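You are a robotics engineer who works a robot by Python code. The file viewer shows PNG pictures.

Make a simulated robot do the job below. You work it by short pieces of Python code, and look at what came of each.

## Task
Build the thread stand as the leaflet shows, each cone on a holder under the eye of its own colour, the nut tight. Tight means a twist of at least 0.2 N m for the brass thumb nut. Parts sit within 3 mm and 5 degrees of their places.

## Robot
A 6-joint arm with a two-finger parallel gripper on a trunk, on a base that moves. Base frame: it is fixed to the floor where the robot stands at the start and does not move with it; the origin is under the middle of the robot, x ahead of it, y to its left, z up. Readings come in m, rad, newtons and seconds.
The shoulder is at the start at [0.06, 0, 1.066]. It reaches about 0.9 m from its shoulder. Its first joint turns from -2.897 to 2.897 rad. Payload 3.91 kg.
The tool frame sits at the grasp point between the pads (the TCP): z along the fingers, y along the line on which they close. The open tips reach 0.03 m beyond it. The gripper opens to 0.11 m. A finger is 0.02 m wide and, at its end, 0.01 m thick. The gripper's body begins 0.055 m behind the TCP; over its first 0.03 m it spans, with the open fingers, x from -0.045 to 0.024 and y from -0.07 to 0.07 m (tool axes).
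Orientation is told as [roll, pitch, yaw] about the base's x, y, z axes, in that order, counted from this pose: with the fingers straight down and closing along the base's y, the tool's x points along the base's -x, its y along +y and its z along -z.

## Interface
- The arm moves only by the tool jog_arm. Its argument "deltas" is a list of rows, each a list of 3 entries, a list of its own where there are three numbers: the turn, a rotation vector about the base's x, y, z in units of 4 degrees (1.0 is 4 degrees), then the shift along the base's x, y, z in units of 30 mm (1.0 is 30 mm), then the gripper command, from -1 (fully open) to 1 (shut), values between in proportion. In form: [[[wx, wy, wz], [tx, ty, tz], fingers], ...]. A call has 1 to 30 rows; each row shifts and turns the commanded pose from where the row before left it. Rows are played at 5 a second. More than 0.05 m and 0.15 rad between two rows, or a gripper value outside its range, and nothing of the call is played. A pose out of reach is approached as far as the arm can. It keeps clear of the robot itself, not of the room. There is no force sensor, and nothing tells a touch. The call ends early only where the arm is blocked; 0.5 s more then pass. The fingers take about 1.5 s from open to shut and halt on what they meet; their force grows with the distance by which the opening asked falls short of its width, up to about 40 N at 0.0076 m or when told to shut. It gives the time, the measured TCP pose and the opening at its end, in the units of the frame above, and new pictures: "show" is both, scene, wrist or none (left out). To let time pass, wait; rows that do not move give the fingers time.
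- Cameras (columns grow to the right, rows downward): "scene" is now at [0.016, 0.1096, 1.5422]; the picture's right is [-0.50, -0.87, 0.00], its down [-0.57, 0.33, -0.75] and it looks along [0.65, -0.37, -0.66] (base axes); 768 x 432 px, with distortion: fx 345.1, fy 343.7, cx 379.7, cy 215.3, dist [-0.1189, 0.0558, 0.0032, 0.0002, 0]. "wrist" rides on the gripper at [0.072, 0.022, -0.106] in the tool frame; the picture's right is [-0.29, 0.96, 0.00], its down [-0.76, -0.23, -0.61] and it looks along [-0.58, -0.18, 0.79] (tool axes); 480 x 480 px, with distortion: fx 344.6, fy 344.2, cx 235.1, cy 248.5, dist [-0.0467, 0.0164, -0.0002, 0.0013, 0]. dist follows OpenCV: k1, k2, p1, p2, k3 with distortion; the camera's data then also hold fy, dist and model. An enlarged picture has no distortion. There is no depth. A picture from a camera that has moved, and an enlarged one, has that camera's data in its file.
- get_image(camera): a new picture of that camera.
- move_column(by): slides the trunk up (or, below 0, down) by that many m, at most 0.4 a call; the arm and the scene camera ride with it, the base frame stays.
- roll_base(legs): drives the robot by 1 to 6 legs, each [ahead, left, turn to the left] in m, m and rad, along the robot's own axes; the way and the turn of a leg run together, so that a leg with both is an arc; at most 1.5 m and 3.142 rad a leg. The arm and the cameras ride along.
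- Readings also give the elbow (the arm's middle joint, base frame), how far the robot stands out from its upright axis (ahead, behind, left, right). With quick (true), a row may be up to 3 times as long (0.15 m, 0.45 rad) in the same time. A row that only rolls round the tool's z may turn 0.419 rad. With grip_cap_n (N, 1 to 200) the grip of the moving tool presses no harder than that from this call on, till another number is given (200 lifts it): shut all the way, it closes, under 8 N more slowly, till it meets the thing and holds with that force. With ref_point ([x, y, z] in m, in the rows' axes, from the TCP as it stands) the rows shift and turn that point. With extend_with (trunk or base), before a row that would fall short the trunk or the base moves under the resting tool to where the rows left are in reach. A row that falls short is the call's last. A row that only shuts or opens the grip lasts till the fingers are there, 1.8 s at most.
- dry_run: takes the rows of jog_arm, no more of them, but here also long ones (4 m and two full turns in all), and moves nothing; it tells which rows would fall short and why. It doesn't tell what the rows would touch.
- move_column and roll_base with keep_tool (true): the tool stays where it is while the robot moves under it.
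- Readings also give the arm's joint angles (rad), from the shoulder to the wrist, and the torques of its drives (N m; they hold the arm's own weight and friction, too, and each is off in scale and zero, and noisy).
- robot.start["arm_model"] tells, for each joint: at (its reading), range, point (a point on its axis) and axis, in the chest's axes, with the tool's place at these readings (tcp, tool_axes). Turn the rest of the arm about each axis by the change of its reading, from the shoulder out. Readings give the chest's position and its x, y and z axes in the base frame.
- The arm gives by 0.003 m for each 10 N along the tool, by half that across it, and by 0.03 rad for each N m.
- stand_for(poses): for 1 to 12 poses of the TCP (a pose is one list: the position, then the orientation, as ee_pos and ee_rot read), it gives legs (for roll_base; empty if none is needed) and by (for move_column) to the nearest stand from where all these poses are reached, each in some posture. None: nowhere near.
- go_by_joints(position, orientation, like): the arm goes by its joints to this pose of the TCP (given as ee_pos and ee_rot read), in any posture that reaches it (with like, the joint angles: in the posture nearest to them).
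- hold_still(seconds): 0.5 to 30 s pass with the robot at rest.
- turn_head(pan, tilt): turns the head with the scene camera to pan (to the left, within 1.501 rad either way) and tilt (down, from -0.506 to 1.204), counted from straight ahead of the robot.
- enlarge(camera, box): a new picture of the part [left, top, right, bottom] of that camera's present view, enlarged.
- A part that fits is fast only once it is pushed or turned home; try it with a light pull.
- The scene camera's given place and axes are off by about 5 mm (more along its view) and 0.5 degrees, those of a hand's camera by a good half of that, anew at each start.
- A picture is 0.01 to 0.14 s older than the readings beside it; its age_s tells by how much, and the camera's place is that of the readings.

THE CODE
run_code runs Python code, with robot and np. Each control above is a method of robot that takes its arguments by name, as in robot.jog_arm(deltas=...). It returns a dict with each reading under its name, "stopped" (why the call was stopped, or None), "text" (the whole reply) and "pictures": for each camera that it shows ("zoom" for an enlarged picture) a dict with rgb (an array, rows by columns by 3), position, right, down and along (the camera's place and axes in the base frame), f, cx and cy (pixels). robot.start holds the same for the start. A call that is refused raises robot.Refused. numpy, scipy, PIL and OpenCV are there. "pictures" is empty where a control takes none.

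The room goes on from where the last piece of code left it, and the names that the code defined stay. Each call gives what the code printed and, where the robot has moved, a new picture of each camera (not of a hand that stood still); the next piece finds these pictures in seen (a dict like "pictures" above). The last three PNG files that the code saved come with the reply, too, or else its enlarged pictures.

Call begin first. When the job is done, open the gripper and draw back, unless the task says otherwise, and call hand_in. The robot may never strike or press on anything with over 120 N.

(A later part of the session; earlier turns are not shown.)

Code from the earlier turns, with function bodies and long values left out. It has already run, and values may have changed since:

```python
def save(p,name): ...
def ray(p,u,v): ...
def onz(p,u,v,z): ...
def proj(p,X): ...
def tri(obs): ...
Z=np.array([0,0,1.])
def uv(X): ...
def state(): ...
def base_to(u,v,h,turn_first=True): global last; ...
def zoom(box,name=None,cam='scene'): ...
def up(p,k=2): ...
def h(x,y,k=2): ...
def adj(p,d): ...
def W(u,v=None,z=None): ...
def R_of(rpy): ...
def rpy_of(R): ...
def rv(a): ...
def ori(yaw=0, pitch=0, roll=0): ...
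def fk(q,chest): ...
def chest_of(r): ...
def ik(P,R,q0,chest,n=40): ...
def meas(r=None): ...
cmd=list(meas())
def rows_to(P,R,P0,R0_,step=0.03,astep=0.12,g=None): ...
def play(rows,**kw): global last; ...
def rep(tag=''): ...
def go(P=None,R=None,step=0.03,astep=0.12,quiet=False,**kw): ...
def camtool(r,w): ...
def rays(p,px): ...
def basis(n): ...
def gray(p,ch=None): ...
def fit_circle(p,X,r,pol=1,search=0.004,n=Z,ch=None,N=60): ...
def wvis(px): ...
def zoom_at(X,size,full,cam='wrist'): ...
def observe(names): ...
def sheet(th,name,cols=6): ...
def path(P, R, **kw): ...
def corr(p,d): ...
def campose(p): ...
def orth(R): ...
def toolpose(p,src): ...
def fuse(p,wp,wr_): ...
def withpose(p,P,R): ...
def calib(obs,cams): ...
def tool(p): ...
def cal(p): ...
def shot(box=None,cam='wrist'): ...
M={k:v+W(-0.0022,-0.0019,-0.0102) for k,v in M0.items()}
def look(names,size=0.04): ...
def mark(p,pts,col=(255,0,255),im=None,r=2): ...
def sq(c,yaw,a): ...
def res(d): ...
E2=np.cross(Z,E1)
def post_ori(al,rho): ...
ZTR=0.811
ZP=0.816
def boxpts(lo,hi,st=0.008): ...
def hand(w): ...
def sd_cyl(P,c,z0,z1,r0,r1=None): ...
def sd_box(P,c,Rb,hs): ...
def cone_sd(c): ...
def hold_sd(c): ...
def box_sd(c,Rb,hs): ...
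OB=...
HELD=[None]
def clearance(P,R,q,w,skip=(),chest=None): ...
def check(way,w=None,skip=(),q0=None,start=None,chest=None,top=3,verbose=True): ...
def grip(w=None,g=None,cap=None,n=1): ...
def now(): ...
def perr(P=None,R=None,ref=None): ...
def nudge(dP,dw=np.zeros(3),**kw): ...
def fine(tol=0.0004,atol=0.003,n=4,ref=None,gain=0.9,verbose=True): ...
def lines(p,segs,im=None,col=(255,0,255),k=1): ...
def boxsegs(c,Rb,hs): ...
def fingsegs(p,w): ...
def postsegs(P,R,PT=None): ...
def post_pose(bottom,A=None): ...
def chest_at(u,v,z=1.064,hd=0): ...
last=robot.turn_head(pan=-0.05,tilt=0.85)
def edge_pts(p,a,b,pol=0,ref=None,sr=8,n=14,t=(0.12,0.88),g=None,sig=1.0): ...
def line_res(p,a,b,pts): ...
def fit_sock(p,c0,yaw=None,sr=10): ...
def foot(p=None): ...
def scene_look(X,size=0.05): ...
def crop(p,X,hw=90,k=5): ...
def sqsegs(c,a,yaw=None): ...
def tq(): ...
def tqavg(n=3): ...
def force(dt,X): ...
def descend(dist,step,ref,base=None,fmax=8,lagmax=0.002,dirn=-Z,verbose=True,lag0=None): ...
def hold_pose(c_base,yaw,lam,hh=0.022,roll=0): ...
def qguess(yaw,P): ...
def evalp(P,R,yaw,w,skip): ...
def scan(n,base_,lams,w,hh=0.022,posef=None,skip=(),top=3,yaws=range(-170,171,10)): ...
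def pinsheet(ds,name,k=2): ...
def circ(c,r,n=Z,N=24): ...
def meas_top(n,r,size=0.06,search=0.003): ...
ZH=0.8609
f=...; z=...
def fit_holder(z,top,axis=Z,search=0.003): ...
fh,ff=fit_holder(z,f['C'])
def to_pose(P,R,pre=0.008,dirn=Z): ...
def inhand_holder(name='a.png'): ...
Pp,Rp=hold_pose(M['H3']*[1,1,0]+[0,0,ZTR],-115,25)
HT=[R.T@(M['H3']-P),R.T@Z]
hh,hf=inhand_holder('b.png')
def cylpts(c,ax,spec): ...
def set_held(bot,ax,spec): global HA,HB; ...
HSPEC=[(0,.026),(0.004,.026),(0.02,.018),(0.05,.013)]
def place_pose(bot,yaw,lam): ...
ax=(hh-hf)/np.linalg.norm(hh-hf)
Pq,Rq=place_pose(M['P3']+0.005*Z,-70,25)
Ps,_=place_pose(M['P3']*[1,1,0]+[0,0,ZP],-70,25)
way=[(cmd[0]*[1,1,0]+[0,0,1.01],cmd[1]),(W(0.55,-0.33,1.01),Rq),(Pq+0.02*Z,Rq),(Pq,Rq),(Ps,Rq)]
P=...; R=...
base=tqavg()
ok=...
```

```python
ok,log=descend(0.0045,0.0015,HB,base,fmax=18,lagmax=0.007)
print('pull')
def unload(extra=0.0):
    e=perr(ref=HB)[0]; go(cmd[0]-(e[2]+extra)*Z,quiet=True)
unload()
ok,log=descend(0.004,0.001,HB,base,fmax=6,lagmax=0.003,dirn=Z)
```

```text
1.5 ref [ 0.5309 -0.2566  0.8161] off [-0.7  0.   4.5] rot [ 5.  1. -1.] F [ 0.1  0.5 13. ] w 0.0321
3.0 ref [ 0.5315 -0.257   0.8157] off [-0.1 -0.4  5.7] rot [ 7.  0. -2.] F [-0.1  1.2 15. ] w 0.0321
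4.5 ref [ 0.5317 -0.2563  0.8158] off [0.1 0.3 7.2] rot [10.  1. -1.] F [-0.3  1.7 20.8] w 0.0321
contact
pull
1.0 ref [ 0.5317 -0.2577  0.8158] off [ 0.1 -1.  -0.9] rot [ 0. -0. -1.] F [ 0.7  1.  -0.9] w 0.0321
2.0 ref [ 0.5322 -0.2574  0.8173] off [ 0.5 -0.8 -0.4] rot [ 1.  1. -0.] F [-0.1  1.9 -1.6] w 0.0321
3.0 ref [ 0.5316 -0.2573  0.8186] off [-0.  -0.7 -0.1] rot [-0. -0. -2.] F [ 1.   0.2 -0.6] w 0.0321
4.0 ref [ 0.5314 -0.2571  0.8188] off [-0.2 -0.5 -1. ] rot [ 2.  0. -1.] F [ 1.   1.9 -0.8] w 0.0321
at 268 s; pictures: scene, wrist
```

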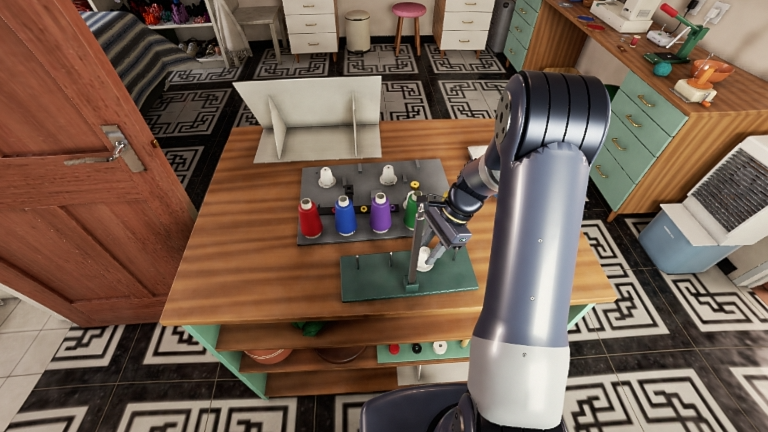

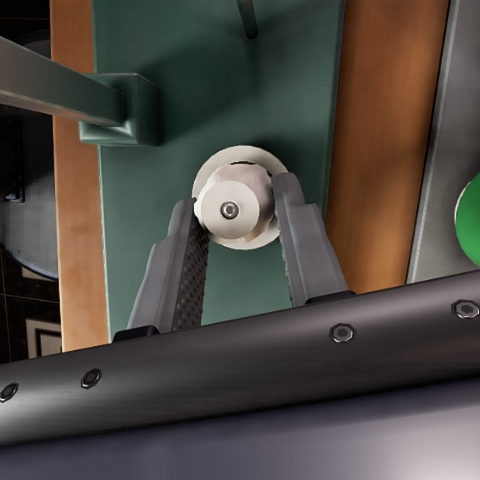

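```python
ok,log=descend(0.007,0.0015,HB,base,fmax=5,lagmax=0.003,verbose=False); print(uv(log[-1][1]).round(4),uv(log[-1][2]).round(1))
def release(w,upz,n=None):
    unload(); grip(w,n=2); HELD[0]=None
    go(cmd[0]+upz*Z,step=0.012,quiet=True)
release(0.048,0.06); OB['hP3']=hold_sd(M['P3']*[1,1,0]+[0,0,ZP+0.05])
s=scene_look(M['P3'],0.1); save(up(s),'b.png')
M['H4'][2]=ZH
for yaw in(-40,-30,-20,-10,0,10,20,30,40):
    P,R=hold_pose(M['H4']*[1,1,0]+[0,0,ZTR],yaw,0,0.026); q,e=ik(P,R,qguess(yaw,P),chest_of(last)); print(yaw,[(round(a*1e3),b,c) for a,b,c in clearance(P,R,q,0.046,['H4',('fing','tray'),('fing','table')])[:4]])
```

```text
contact
[ 0.5323 -0.257   0.816 ] [ 0.6 -0.9  6.1]
-40 [(13, 'body', 'Cg'), (13, 'fing', 'Cg'), (17, 'body', 'Cy'), (20, 'fing', 'bar')]
-30 [(15, 'fing', 'bar'), (17, 'body', 'Cg'), (17, 'body', 'Cy'), (19, 'fing', 'Cg')]
-20 [(11, 'fing', 'bar'), (15, 'body', 'Cy'), (20, 'body', 'Cg'), (23, 'fing', 'Cg')]
-10 [(10, 'fing', 'bar'), (16, 'body', 'Cy'), (22, 'body', 'Cg'), (28, 'fing', 'Cg')]
0 [(11, 'fing', 'bar'), (21, 'body', 'Cy'), (22, 'body', 'Cg'), (29, 'fing', 'Cg')]
10 [(11, 'fing', 'bar'), (21, 'body', 'Cg'), (24, 'fing', 'Cg'), (26, 'body', 'Cp')]
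20 [(10, 'fing', 'bar'), (18, 'body', 'Cg'), (20, 'fing', 'Cg'), (25, 'body', 'Cp')]
30 [(11, 'fing', 'bar'), (14, 'body', 'Cg'), (15, 'fing', 'Cg'), (28, 'body', 'Cp')]
40 [(9, 'fing', 'Cg'), (10, 'body', 'Cg'), (12, 'fing', 'bar'), (28, 'body', 'Cp')]
at 273 s; pictures: scene, wrist, b.png
```

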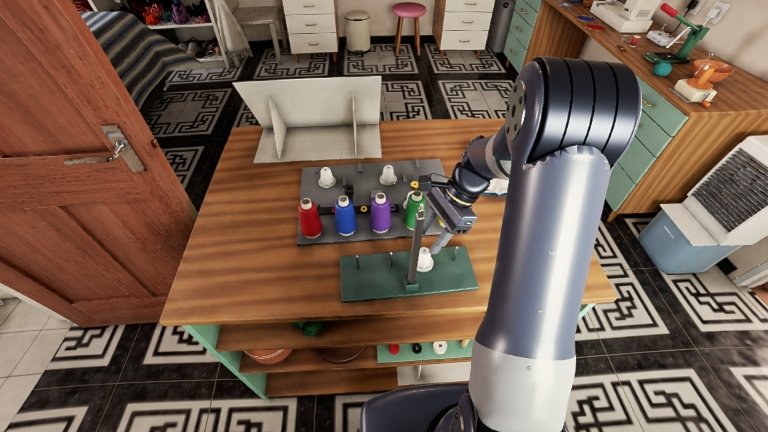

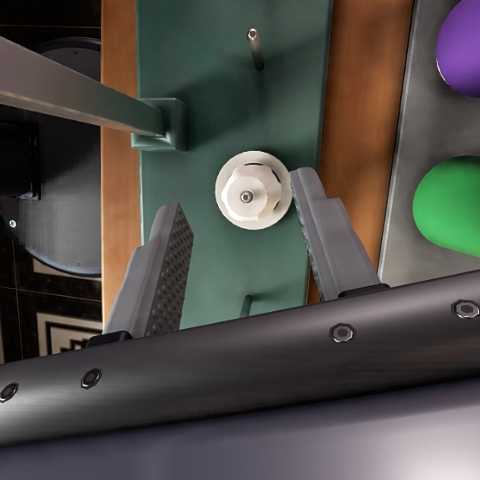

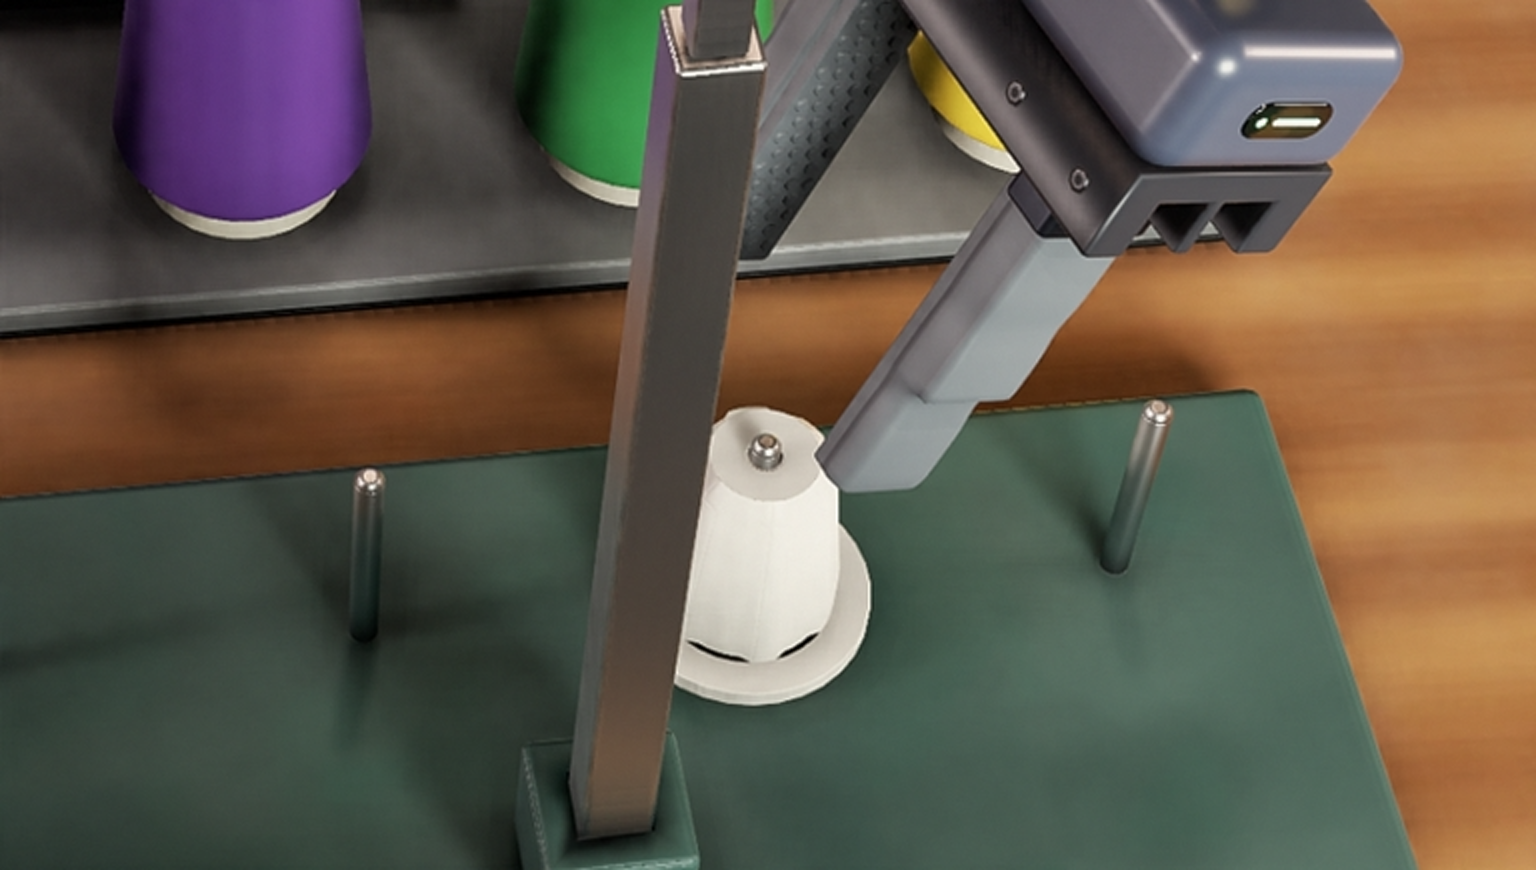

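```python
Pp,Rp=hold_pose(M['H4']*[1,1,0]+[0,0,ZTR],-25,0,0.026)
way=[(W(0.56,-0.32,1.01),cmd[1]),(W(0.724,-0.28,1.01),Rp),(Pp+0.05*Z,Rp),(Pp,Rp)]
if check(way,w=0.046,skip=['H4'],top=4)>0.008:
    grip(0.046)
    for P,R in way[:3]: go(P,R,quiet=True,step=0.02)
    z=zoom_at(M['H4']-0.02*Z,0.08,shot()); fh,ff=fit_holder(z,M['H4'])
    print(uv(fh['C']-M['H4']).round(4),fh['r'],fh['inl'],uv(ff['C']-M['H4']).round(4),ff['r'],ff['inl'])
    save(lines(z,circ(fh['C'],fh['r'])+circ(fh['C'],0.0109)+circ(ff['C'],ff['r'],Z,48),k=2),'a.png')
```

```text
[ 0.56 -0.32  1.01] q [0.25 0.66 1.37 0.36 1.39 0.85] ikerr 0.0000 lim 0.62 dq 0.05 sing 1.17 [('fing/hP3', 46), ('fing/P3', 48), ('fing/post', 48), ('cam/post', 51)]
[ 0.724 -0.28   1.01 ] q [-0.    0.95  0.78  0.    1.4   0.43] ikerr 0.0000 lim 0.60 dq 0.05 sing 1.39 [('fing/Cy', 53), ('fing/Cg', 57), ('cam/post', 95), ('fing/post', 102)]
[ 0.725 -0.256  0.917] q [-0.04  1.06  0.87  0.    1.21  0.47] ikerr 0.0000 lim 0.64 dq 0.04 sing 1.21 [('fing/Cg', 26), ('fing/Cy', 40), ('body/Cy', 51), ('body/Cg', 52)]
[ 0.725 -0.256  0.867] q [-0.04  1.14  0.88  0.    1.12  0.47] ikerr 0.0000 lim 0.83 dq 0.03 sing 1.12 [('fing/bar', 13), ('body/Cy', 16), ('body/Cg', 19), ('fing/Cg', 21)]
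[-0.0011  0.0003  0.    ] 0.0033425862782515505 0.8333333333333334 [-0.0009  0.0002 -0.046 ] 0.025762036833161056 0.7222222222222222
at 279 s; pictures: scene, wrist, a.png
```

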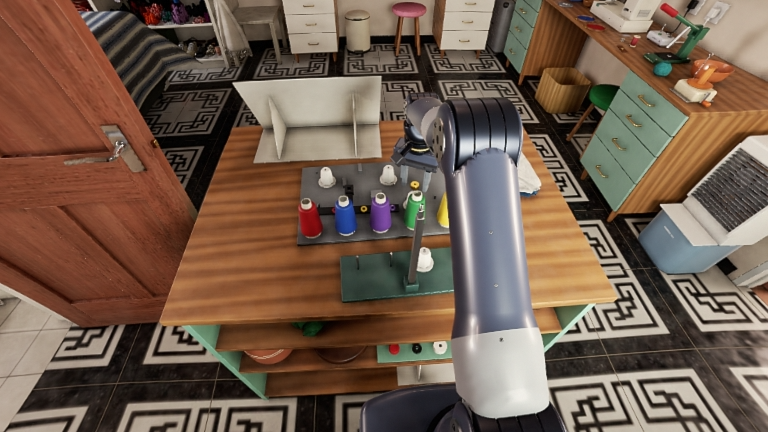

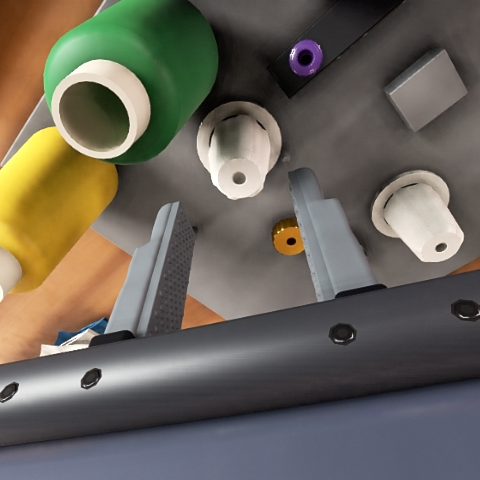

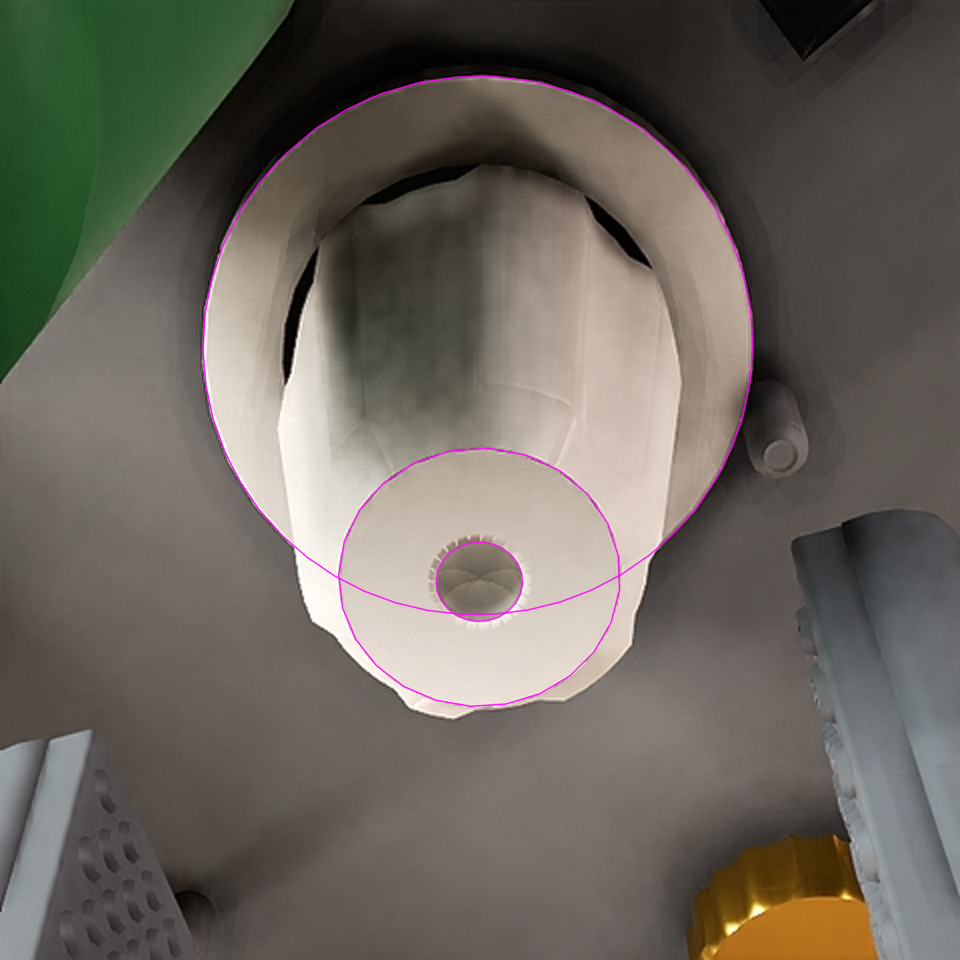

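```python
M['H4']=np.r_[(fh['C'][:2]+ff['C'][:2])/2,ZH]
def pick_holder(n,yaw,lam,hh_):
    global HT,hh,hf
    Pp,Rp=hold_pose(M[n]*[1,1,0]+[0,0,ZTR],yaw,lam,hh_)
    to_pose(Pp,Rp); P,R=now(); 
    print(grip(g=1,cap=8),grip(g=1,cap=20,n=2))
    P2,R2=now(); P=(P+P2)/2; HT=[R.T@(M[n]-P),R.T@Z]
    go(cmd[0]+0.012*Z,step=0.004,quiet=True); go(cmd[0]+0.05*Z,step=0.015)
    hh,hf=inhand_holder('b.png'); OB.pop(n,None)
pick_holder('H4',-25,0,0.026)
```

```text
at pose, left [-0.21 -0.73 -0.09] [ 1.5 -4.5  5.1]
0.0303 0.0292
 tcp [ 0.7238 -0.2553  0.9297] err mm [-0.3  0.3  0.7] rot err mrad [-4.  4.  1.] w 0.0291 q [-0.045, 1.042, 0.0, 0.862, -0.003, 1.241, 0.473] tq [-1.81, -21.81, -0.08, -7.29, -0.06, 0.01, -0.05] chest z 1.0645
hole d [ 0.35  0.71 -0.  ] r 3.29 0.85 | flange d [1.54 0.78 0.  ] r 25.47 0.38 | axis [ 0.023 -0.011  1.   ]
at 286 s; pictures: scene, wrist, b.png
```

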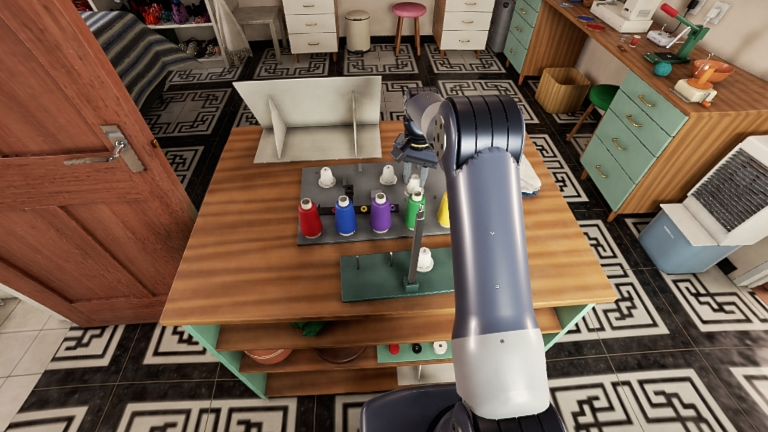

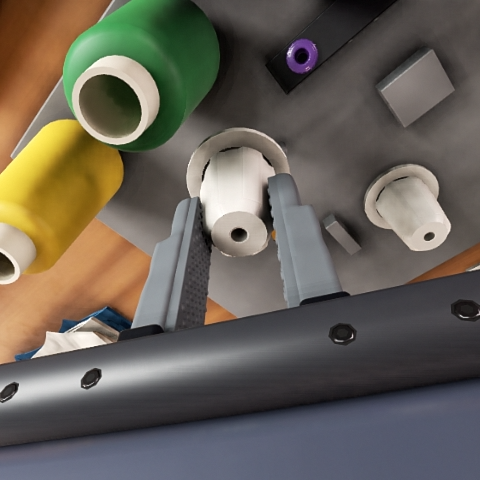

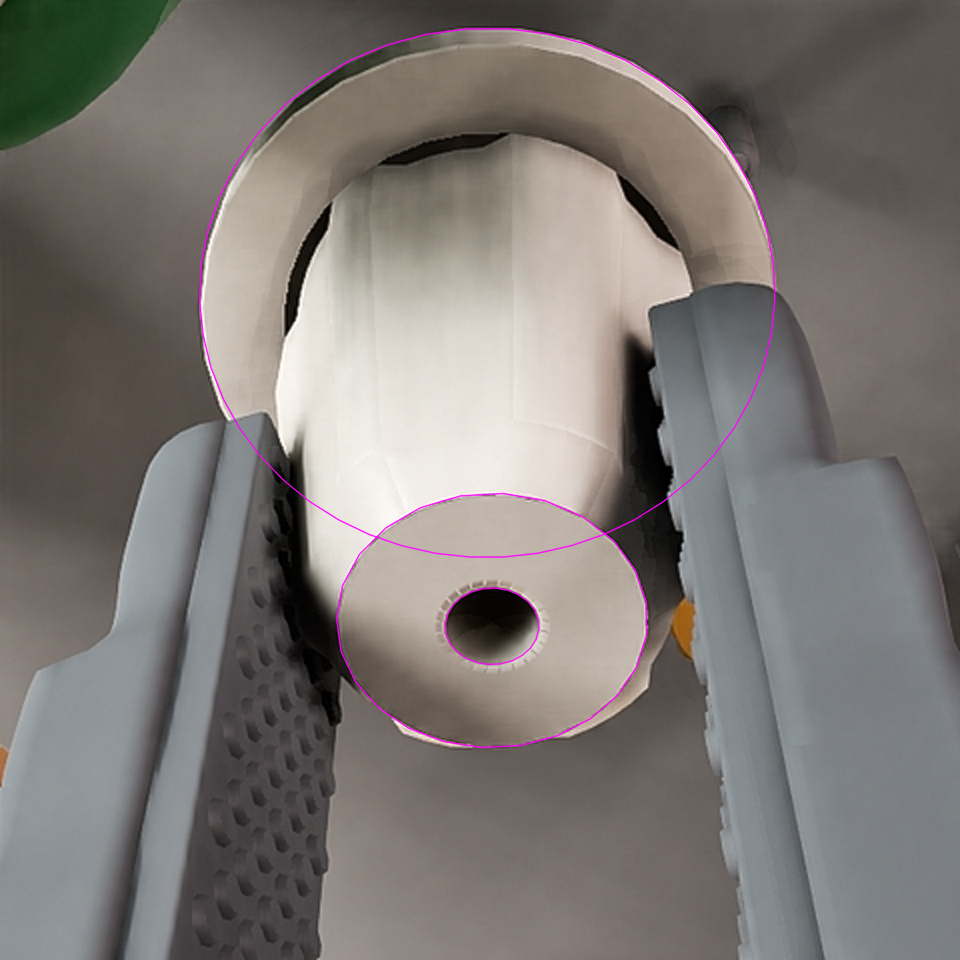

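```python
full=shot(); P,R=full['tool']; top=P+R@HT[0]; ax=R@HT[1]; z=zoom_at(top-0.02*ax,0.075,full)
fb=fit_circle(z,top-0.05*ax,0.0258,pol=-1,n=ax,search=0.003,N=90); hb=R.T@(fb['C']-P); print((hb-HT[0]+0.05*HT[1])*1e3,fb['r'],fb['inl'],(hh-HT[0])*1e3)
hb=(hb+hh-0.05*HT[1])/2
set_held(hb,HT[1],HSPEC)
def put_holder(pin,yaw,lam,via):
    global base
    Pq,Rq=place_pose(M[pin]+0.005*Z,yaw,lam); Ps,_=place_pose(M[pin]*[1,1,0]+[0,0,ZP],yaw,lam)
    way=[(cmd[0]*[1,1,0]+[0,0,1.02],cmd[1])]+[(p_,Rq if r_ is None else r_) for p_,r_ in via]+[(Pq+0.02*Z,Rq),(Pq,Rq),(Ps,Rq)]
    if check(way,skip=[('held',pin),('held','plate'),('held','table'),('fing',pin)],top=4)<0.012: print('NOT CLEAR'); return False
    for P,R in way[:-2]: go(P,R,quiet=True,step=0.025,astep=0.08)
    inhand_holder('b.png')
    go(Pq,Rq,step=0.006,quiet=True); fine(ref=HB,atol=0.008)
    go(cmd[0]-0.001*Z,quiet=True); base=tqavg()
    ok,log=descend(0.012,0.002,HB,base,fmax=5,lagmax=0.0025)
    if ok: ok,log=descend(0.042,0.007,HB,base,fmax=6,lagmax=0.003)
    if ok: ok,log=descend(0.010,0.0015,HB,base,fmax=8,lagmax=0.004)
    z=zoom_at(M[pin],0.08,shot()); save(up(z),'a.png')
    return abs(log[-1][1][2]-ZP)<0.0015
print(put_holder('P4',-110,0,[(W(0.66,-0.36,1.02),ori(-70)),(W(0.55,-0.35,1.02),None)]))
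```

```text
[-0.12541116  0.50905912 -0.00210936] 0.025809851583918728 0.4111111111111111 [ 0.35243926  0.70586704 -0.00113229]
[ 0.724 -0.256  1.02 ] q [-0.04  0.94  0.77  0.    1.43  0.47] ikerr 0.0000 lim 0.58 dq 0.04 sing 1.26 [('held/Cg', 14), ('fing/Cg', 28), ('held/Cy', 55), ('fing/Cy', 55)]
[ 0.66 -0.36  1.02] q [0.14 0.77 1.08 0.   1.29 1.07] ikerr 0.0000 lim 0.60 dq 0.08 sing 1.29 [('held/Cy', 38), ('held/Cg', 41), ('fing/Cy', 64), ('fing/Cg', 73)]
[ 0.55 -0.35  1.02] q [0.16 0.5  1.52 0.01 1.12 1.75] ikerr 0.0000 lim 0.74 dq 0.10 sing 1.12 [('held/Cy', 38), ('fing/Cy', 64), ('body/post', 78), ('held/Cg', 80)]
[ 0.535 -0.334  0.952] q [0.13 0.58 1.65 0.01 0.92 1.78] ikerr 0.0000 lim 0.94 dq 0.05 sing 0.92 [('held/hP3', 49), ('held/P3', 56), ('body/post', 61), ('wj/post', 68)]
[ 0.535 -0.334  0.932] q [0.13 0.62 1.67 0.01 0.86 1.78] ikerr 0.0000 lim 0.99 dq 0.05 sing 0.86 [('held/hP3', 40), ('held/P3', 50), ('fing/hP3', 61), ('wj/post', 61)]
[ 0.535 -0.334  0.873] q [0.13 0.75 1.69 0.01 0.71 1.78] ikerr 0.0000 lim 0.97 dq 0.05 sing 0.71 [('fing/plate', 27), ('held/hP3', 27), ('fing/table', 39), ('body/Cy', 40)]
hole d [ 0.35  0.7  -0.  ] r 3.3 1.0 | flange d [1.74 0.99 0.  ] r 25.19 0.46 | axis [-0.012 -0.024  1.   ]
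fine 4 left mm [-0.29  0.25 -0.12] mrad [ 2.3 -4.1  1.8]
2.0 ref [ 0.5353 -0.3341  0.8725] off [-0.2  0.2  0.4] rot [-2.  5. -2.] F [-0.2  0.2  0.7] w 0.0291
4.0 ref [ 0.5347 -0.3342  0.8704] off [-0.8  0.   0.3] rot [-2.  3. -2.] F [-0.   0.1  1. ] w 0.0291
6.0 ref [ 0.5352 -0.3355  0.8694] off [-0.4 -1.2  1.3] rot [-2.  5. -1.] F [-0.2 -0.  -0.3] w 0.0291
8.0 ref [ 0.5352 -0.3345  0.8665] off [-0.3 -0.2  0.4] rot [ 1.  1. -3.] F [1.2 1.1 0.5] w 0.0291
10.0 ref [ 0.5351 -0.3348  0.8642] off [-0.4 -0.5  0.2] rot [ 4. -1. -2.] F [1.3 2.1 1.9] w 0.0291
12.0 ref [ 0.5356 -0.3344  0.8624] off [ 0.1 -0.2  0.3] rot [ 4. -0. -1.] F [1.3 2.4 2. ] w 0.0291
7.0 ref [ 0.5354 -0.3343  0.8553] off [-0.1  0.   0.2] rot [ 0.  1. -2.] F [1.1 0.4 0.5] w 0.0291
14.0 ref [ 0.5354 -0.3349  0.848 ] off [-0.1 -0.7 -0.1] rot [-1. -0. -2.] F [ 1.3 -0.3 -0.3] w 0.0291
21.0 ref [ 0.5354 -0.3345  0.8413] off [-0.1 -0.2  0.2] rot [-1. -0. -1.] F [ 2.  -0.6 -1.3] w 0.0291
28.0 ref [ 0.535  -0.3344  0.8344] off [-0.5 -0.1  0.4] rot [-1.  2.  0.] F [ 1.4 -0.5  1.6] w 0.0291
35.0 ref [ 0.5353 -0.3345  0.8268] off [-0.2 -0.2 -0.3] rot [ 1.  2. -3.] F [ 2.3 -0.1 -2.2] w 0.0291
42.0 ref [ 0.5352 -0.3342  0.8209] off [-0.3  0.1  0.9] rot [-0. -0. -2.] F [ 2.4 -0.1 -0.9] w 0.0291
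1.5 ref [ 0.535  -0.3345  0.8193] off [-0.6 -0.2  0.7] rot [ 2. -1. -3.] F [3.  1.3 1.5] w 0.0291
3.0 ref [ 0.5358 -0.3347  0.817 ] off [ 0.3 -0.4 -0.1] rot [ 0.  0. -3.] F [1.3 0.2 0.4] w 0.0291
4.5 ref [ 0.5361 -0.3349  0.8167] off [ 0.6 -0.7  1.1] rot [ 1.  0. -3.] F [1.5 0.6 1.1] w 0.0291
6.0 ref [ 0.5349 -0.3339  0.816 ] off [-0.6  0.4  1.9] rot [ 0.  0. -2.] F [0.8 2.2 7.4] w 0.0291
7.5 ref [ 0.5348 -0.3338  0.816 ] off [-0.7  0.4  3.4] rot [ 0. -0. -2.] F [ 0.6  1.8 10.9] w 0.0291
contact
True
at 306 s; pictures: scene, wrist, b.png, a.png
```

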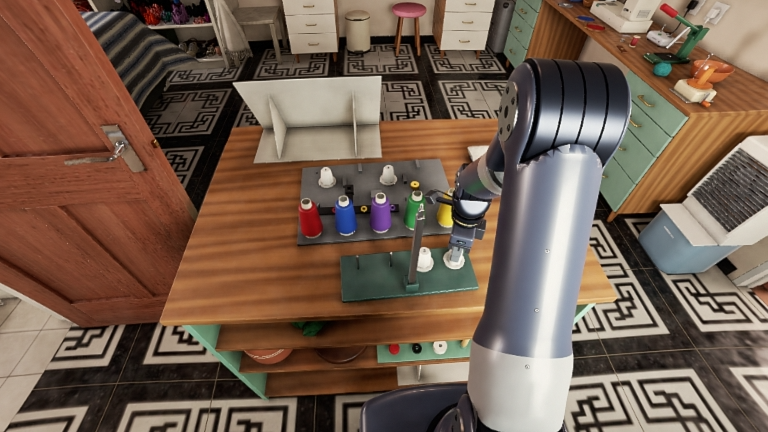

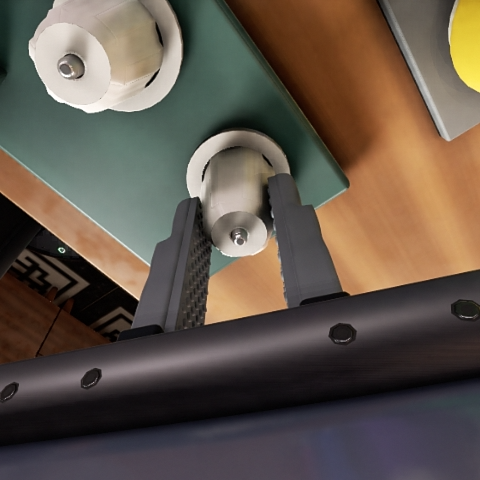

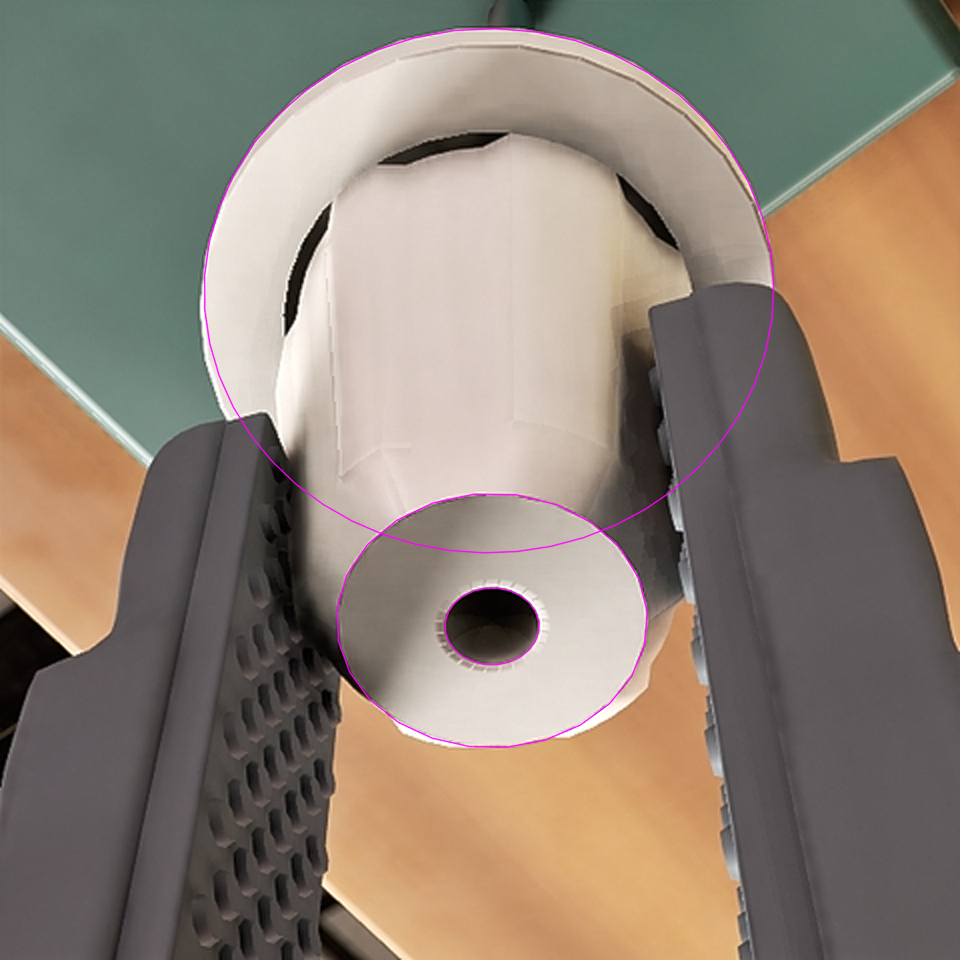

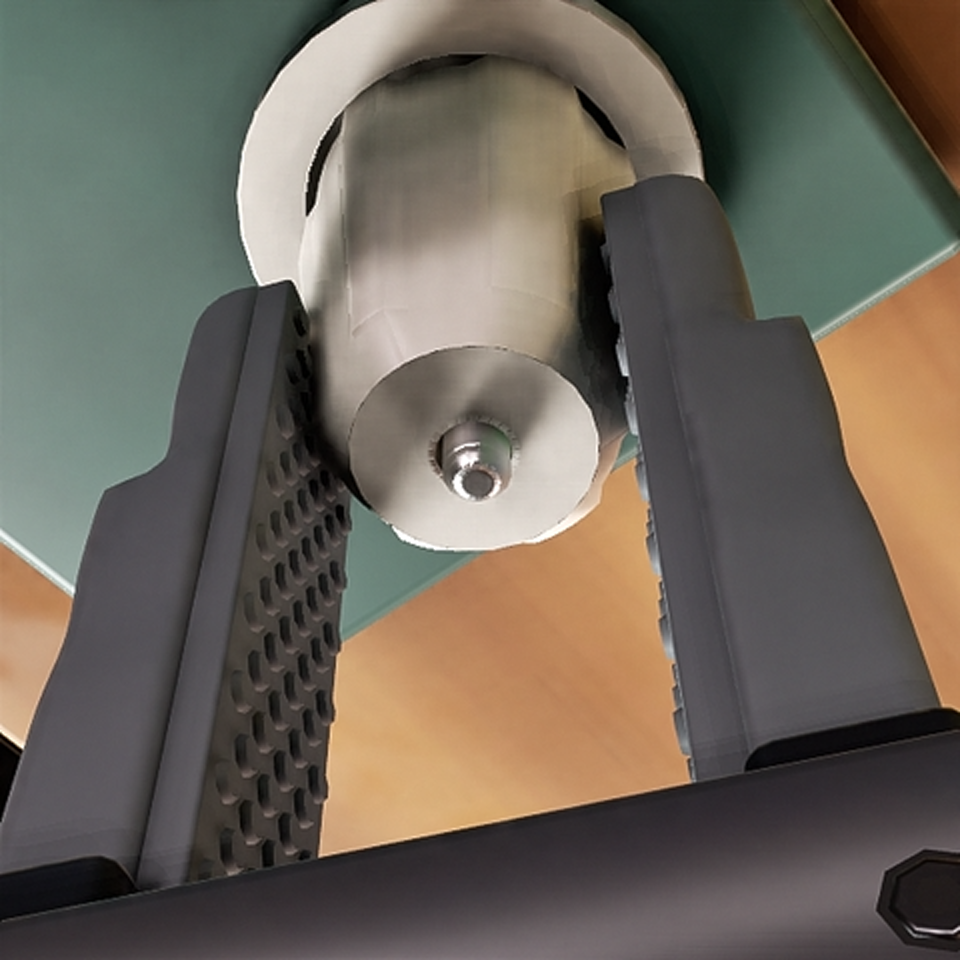

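```python
release(0.048,0.06); OB['hP4']=hold_sd(M['P4']*[1,1,0]+[0,0,ZP+0.05])
way=[(W(0.56,-0.37,1.05),cmd[1]),(W(0.57,-0.37,1.19),ori(-60,0)),(W(0.57,-0.27,1.19),ori(20,0))]
if check(way)>0.02:
    for P,R in way: go(P,R,quiet=True)
    base_to(0.09,-0.06,0); cmd[:]=meas()
    last=robot.turn_head(pan=-0.35,tilt=0.85)
def qguess(yaw,P):
    c=uv(chest_of(last)[0]); d=uv(P)-c-[0.06,0,0]; a=np.arctan2(d[1],d[0]); return [-a,0.7,0,1.3,0,1.1,a-np.radians(yaw)]
for n in('H1','H2'): scan(n,M[n]*[1,1,0]+[0,0,ZTR],(20,25,30),0.05,top=5)
for n in('P1','P2'): scan(n,M[n]*[1,1,0]+[0,0,ZP],(20,25,30),0.045,top=5)
```

```text
[ 0.56 -0.37  1.05] q [0.2  0.5  1.42 0.   1.22 1.71] ikerr 0.0000 lim 0.78 dq 0.05 sing 0.91 [('fing/P4', 50), ('fing/hP4', 52), ('body/post', 65)]
[ 0.57 -0.37  1.19] q [0.2  0.43 1.09 0.   1.62 0.84] ikerr 0.0000 lim 0.38 dq 0.10 sing 1.27 [('body/post', 107), ('fing/Cy', 126), ('fing/post', 126)]
[ 0.57 -0.27  1.19] q [-0.02  0.41  1.12  0.    1.61 -0.34] ikerr 0.0000 lim 0.39 dq 0.09 sing 1.61 [('fing/post', 95), ('body/post', 154), ('wrist2/post', 185)]
base [ 0.088 -0.066  0.   ] 0.007 None
H1 20 [(42, 100, 'fing/hub', np.float64(0.26)), (41, -110, 'body/hub', np.float64(0.52)), (41, -120, 'body/hub', np.float64(0.62)), (41, -130, 'body/hub', np.float64(0.7)), (41, -140, 'body/hub', np.float64(0.77))]
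H1 25 [(43, 100, 'fing/hub', np.float64(0.25)), (39, 110, 'fing/hub', np.float64(0.45)), (35, 120, 'fing/hub', np.float64(0.59)), (35, -100, 'body/hub', np.float64(0.41)), (35, -110, 'body/hub', np.float64(0.56))]
H1 30 [(43, 100, 'fing/hub', np.float64(0.24)), (39, 110, 'fing/hub', np.float64(0.46)), (36, 120, 'fing/hub', np.float64(0.63)), (33, 130, 'fing/hub', np.float64(0.76)), (32, 140, 'fing/hub', np.float64(0.86))]
H2 20 [(47, 100, 'fing/nut', np.float64(0.39)), (42, 110, 'fing/nut', np.float64(0.51)), (41, -160, 'fing/nut', np.float64(0.73)), (40, 90, 'elbow/post', np.float64(0.22)), (38, 120, 'fing/nut', np.float64(0.61))]
H2 25 [(48, 100, 'fing/nut', np.float64(0.43)), (43, 110, 'fing/nut', np.float64(0.57)), (43, 90, 'body/hub', np.float64(0.24)), (39, 120, 'fing/nut', np.float64(0.68)), (39, -160, 'fing/nut', np.float64(0.83))]
H2 30 [(43, 110, 'body/hub', np.float64(0.62)), (40, 100, 'body/hub', np.float64(0.47)), (39, 120, 'fing/nut', np.float64(0.75)), (38, -150, 'fore/post', np.float64(0.83)), (37, 130, 'fing/nut', np.float64(0.85))]
P1 20 [(55, 120, 'body/Cb', np.float64(1.98)), (50, 130, 'fing/P2', np.float64(2.02)), (48, 110, 'body/Cb', np.float64(1.93)), (45, 140, 'fing/P2', np.float64(2.05)), (44, 100, 'body/Cb', np.float64(1.89))]
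P1 25 [(56, 120, 'fing/P2', np.float64(2.0)), (51, 110, 'body/Cb', np.float64(1.95)), (50, 130, 'fing/P2', np.float64(2.05)), (46, 140, 'fing/P2', np.float64(2.09)), (45, 100, 'body/Cb', np.float64(1.89))]
P1 30 [(56, 120, 'fing/P2', np.float64(2.02)), (54, 110, 'body/Cb', np.float64(1.95)), (51, 130, 'fing/P2', np.float64(2.08)), (46, 140, 'fing/P2', np.float64(2.13)), (46, 100, 'body/Cb', np.float64(1.89))]
P2 20 [(24, 10, 'fing/hP3', np.float64(1.51)), (23, 0, 'fing/hP3', np.float64(1.5)), (21, 20, 'cam/post', np.float64(1.54)), (21, -10, 'fing/hP3', np.float64(1.49)), (19, -20, 'fing/hP3', np.float64(1.48))]
P2 25 [(23, 0, 'fing/hP3', np.float64(1.42)), (22, 20, 'body/Cp', np.float64(1.47)), (22, 10, 'body/Cg', np.float64(1.44)), (19, -10, 'body/Cp', np.float64(1.41)), (16, 110, 'cam/post', np.float64(1.95))]
P2 30 [(20, 70, 'body/P1', np.float64(1.69)), (19, 80, 'body/P1', np.float64(1.76)), (17, 120, 'fing/sock', np.float64(2.03)), (16, 110, 'cam/post', np.float64(1.97)), (14, 90, 'cam/post', np.float64(1.83))]
at 319 s; pictures: scene, wrist
```

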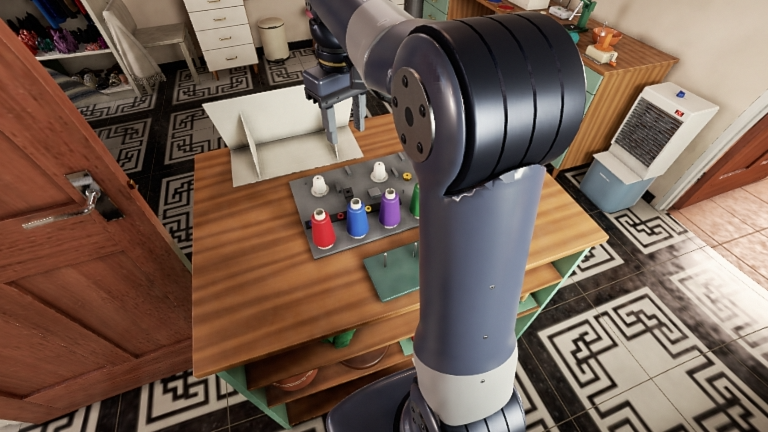

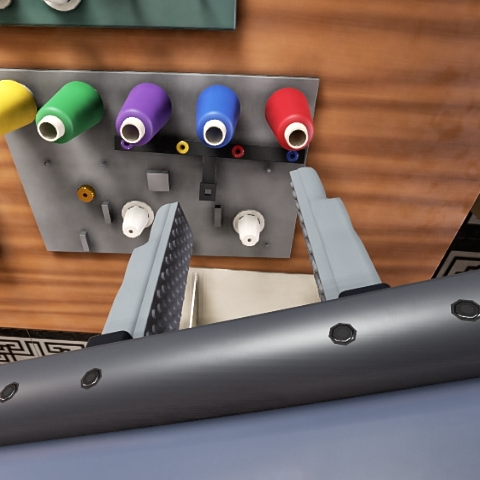

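```python
Pv1=hold_pose(M['P2']*[1,1,0]+[0,0,0.925]+0.04*E2,75,30); Pv2=hold_pose(M['P2']*[1,1,0]+[0,0,0.90]+0.05*E2,105,25)
way=[(W(0.56,-0.05,1.10),ori(75,-20)),Pv1,Pv2]
PV=[]
if check(way)>0.015:
    go(*way[0],quiet=True)
    for P,R in way[1:]:
        go(P,R,quiet=True,step=0.02); PV.append(look(['P1','P2']))
    pinsheet(PV,'a.png')
```

```text
[ 0.56 -0.05  1.1 ] q [-0.18  0.42  1.42 -0.31  1.47 -1.06] ikerr 0.0000 lim 0.41 dq 0.10 sing 1.47 [('fing/Cb', 151), ('fing/post', 160), ('fing/Cr', 165)]
[ 0.53  -0.125  0.973] q [-0.08  0.56  1.7  -0.54  1.14 -0.92] ikerr 0.0000 lim 0.57 dq 0.04 sing 1.14 [('cam/post', 62), ('fing/post', 76), ('fing/P1', 77)]
[ 0.522 -0.117  0.949] q [-0.08  0.48  1.9  -0.63  0.78 -1.28] ikerr 0.0000 lim 0.75 dq 0.08 sing 0.78 [('cam/post', 41), ('fing/P1', 53), ('fing/P2', 68)]
at 325 s; pictures: scene, wrist, a.png
```

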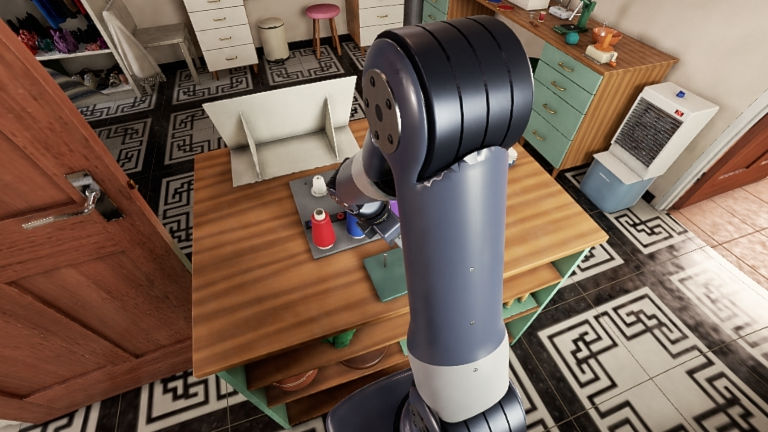

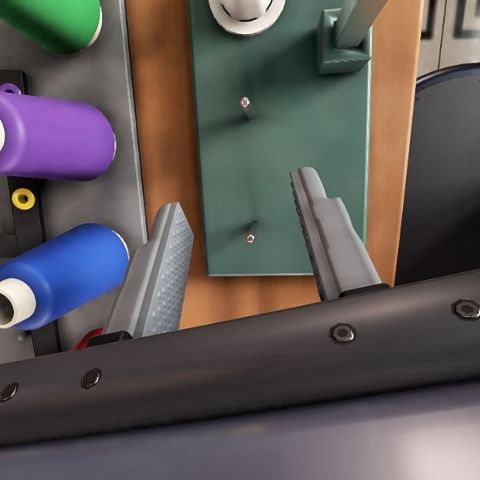

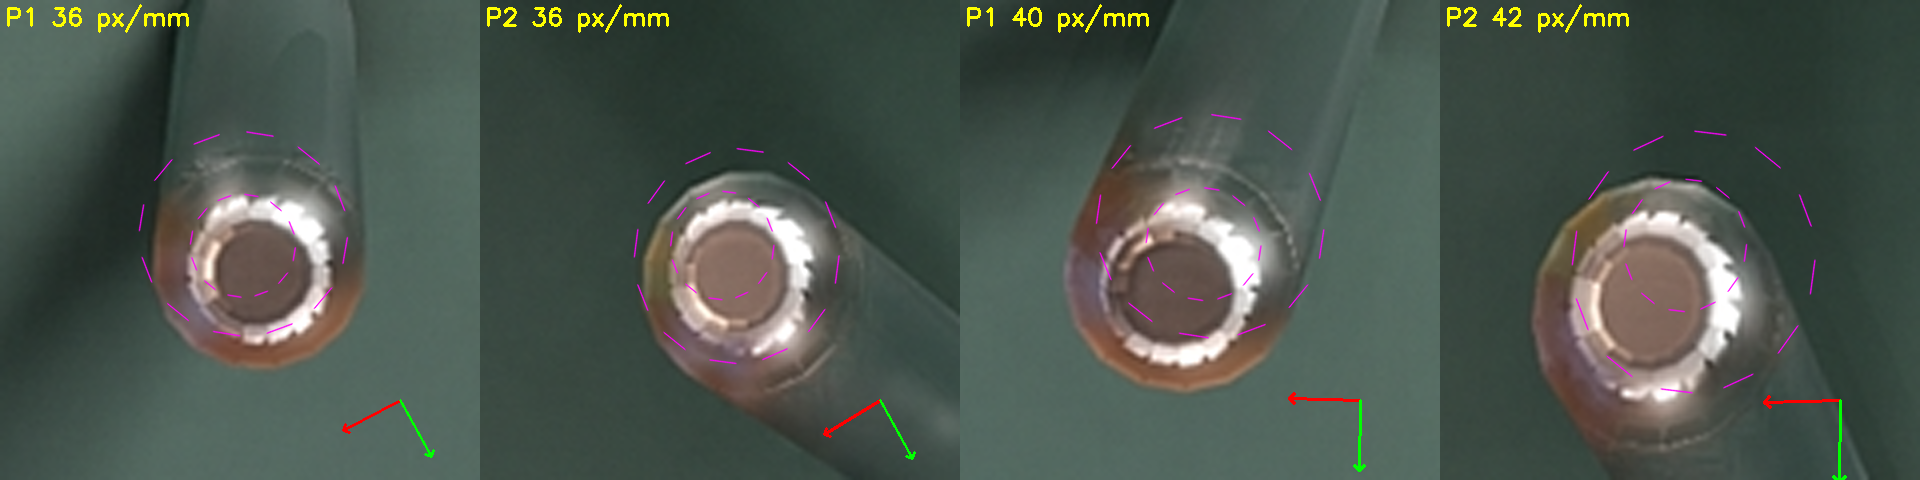

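```python
dd=[]
for i,n,px in [(0,'P1',(259,272)),(0,'P2',(256,274)),(1,'P1',(221,286)),(1,'P2',(210,302))]:
    c=crop(PV[i][n],M[n],60,4); d_=onz(c,*px,M[n][2])-M[n]; dd.append(d_); print(n,(uv(d_)*1e3).round(2))
sh=np.mean(dd,0)
for k in M: M[k]=M[k]+sh
def hover_holder(n,yaw,lam,via,hh_=0.022):
    M[n][2]=ZH
    Pp,Rp=hold_pose(M[n]*[1,1,0]+[0,0,ZTR],yaw,lam,hh_)
    way=[(p_,Rp if r_ is None else r_) for p_,r_ in via]+[(Pp+0.055*Z,Rp),(Pp,Rp)]
    if check(way,w=0.05,skip=[n],top=4)<0.012: print('NOT CLEAR'); return False
    grip(0.05)
    for P,R in way[:-1]: go(P,R,quiet=True,step=0.025)
    z=zoom_at(M[n]-0.02*Z,0.08,shot()); fh,ff=fit_holder(z,M[n])
    print(uv(fh['C']-M[n]).round(4),fh['r'],fh['inl'],uv(ff['C']-M[n]).round(4),ff['r'],ff['inl'])
    save(lines(z,circ(fh['C'],fh['r'])+circ(fh['C'],0.0109)+circ(ff['C'],ff['r'],Z,48),k=2),'a.png')
    M[n]=np.r_[ff['C'][:2],ZH]; return True
hover_holder('H1',130,30,[(W(0.55,-0.05,1.03),cmd[1]),(W(0.80,0.0,1.02),None)])
```

```text
P1 [-0.05  0.88  0.  ]
P2 [0.04 0.88 0.  ]
P1 [0.54 1.1  0.  ]
P2 [0.81 1.23 0.  ]
[ 0.55 -0.05  1.03] q [-0.24  0.4   1.69 -0.49  1.09 -1.34] ikerr 0.0000 lim 0.78 dq 0.05 sing 0.83 [('cam/post', 51), ('fing/P1', 64), ('fing/Cb', 76), ('fing/post', 78)]
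[0.8  0.   1.02] q [-0.23  0.95  0.83 -0.51  1.16 -1.87] ikerr 0.0000 lim 0.79 dq 0.07 sing 1.09 [('fing/Cb', 69), ('fing/Cr', 76), ('fing/Cp', 118), ('body/Cr', 121)]
[ 0.828 -0.002  0.914] q [-0.22  1.17  0.75 -0.54  1.04 -1.81] ikerr 0.0000 lim 0.71 dq 0.03 sing 1.04 [('fing/hub', 50), ('body/Cr', 68), ('fing/tray', 72), ('fing/table', 79)]
[ 0.828 -0.002  0.859] q [-0.22  1.25  0.75 -0.57  0.96 -1.75] ikerr 0.0000 lim 0.71 dq 0.03 sing 0.96 [('fing/tray', 17), ('fing/table', 24), ('fing/hub', 34), ('body/Cr', 48)]
[-0.0001  0.0016  0.    ] 0.0033637288141559244 0.8833333333333333 [-0.0001  0.0016 -0.046 ] 0.02581494247183442 1.0
at 332 s; pictures: scene, wrist, a.png
```

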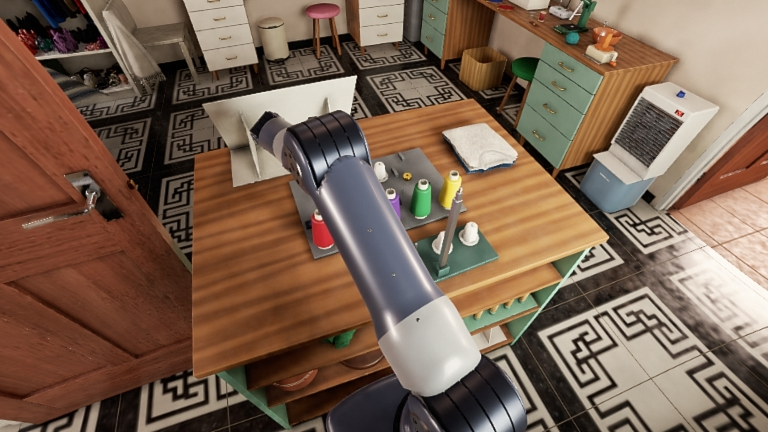

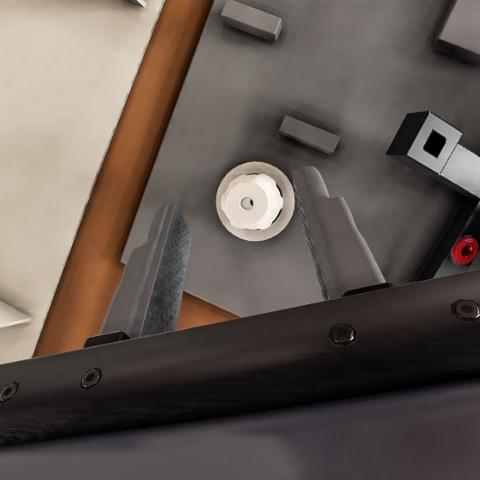

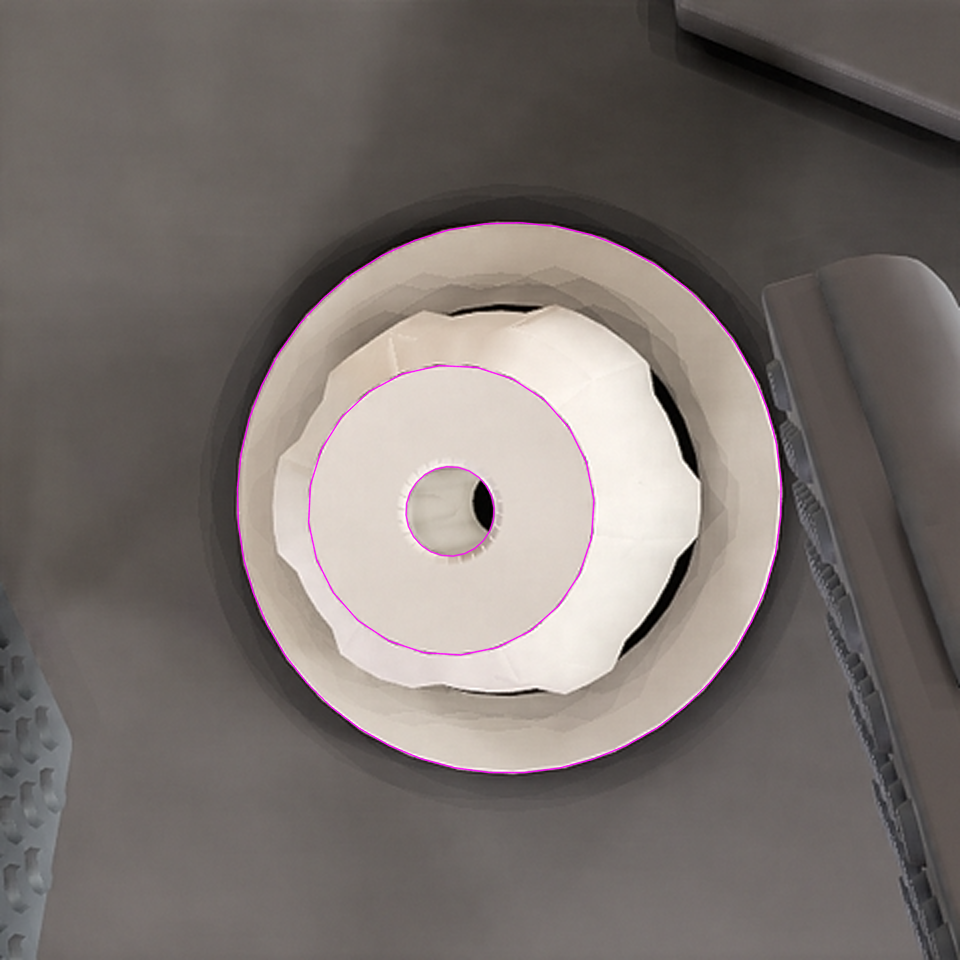

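```python
pick_holder('H1',130,30,0.022)
```

```text
at pose, left [-0.69  0.69  1.03] [1.2 2.4 4.8]
0.0331 0.0324
 tcp [ 0.8284 -0.001   0.9211] err mm [ 0.1 -0.4  0.1] rot err mrad [-3. -2.  1.] w 0.0324 q [-0.222, 1.154, 0.0, 0.759, -0.548, 1.042, -1.803] tq [-1.7, -23.44, 0.04, -7.76, -0.77, -0.19, -0.06] chest z 1.064
hole d [0.26 0.51 0.15] r 3.33 0.88 | flange d [0.41 0.38 0.24] r 25.7 0.62 | axis [-0.004  0.004  1.   ]
at 340 s; pictures: scene, wrist, b.png
```

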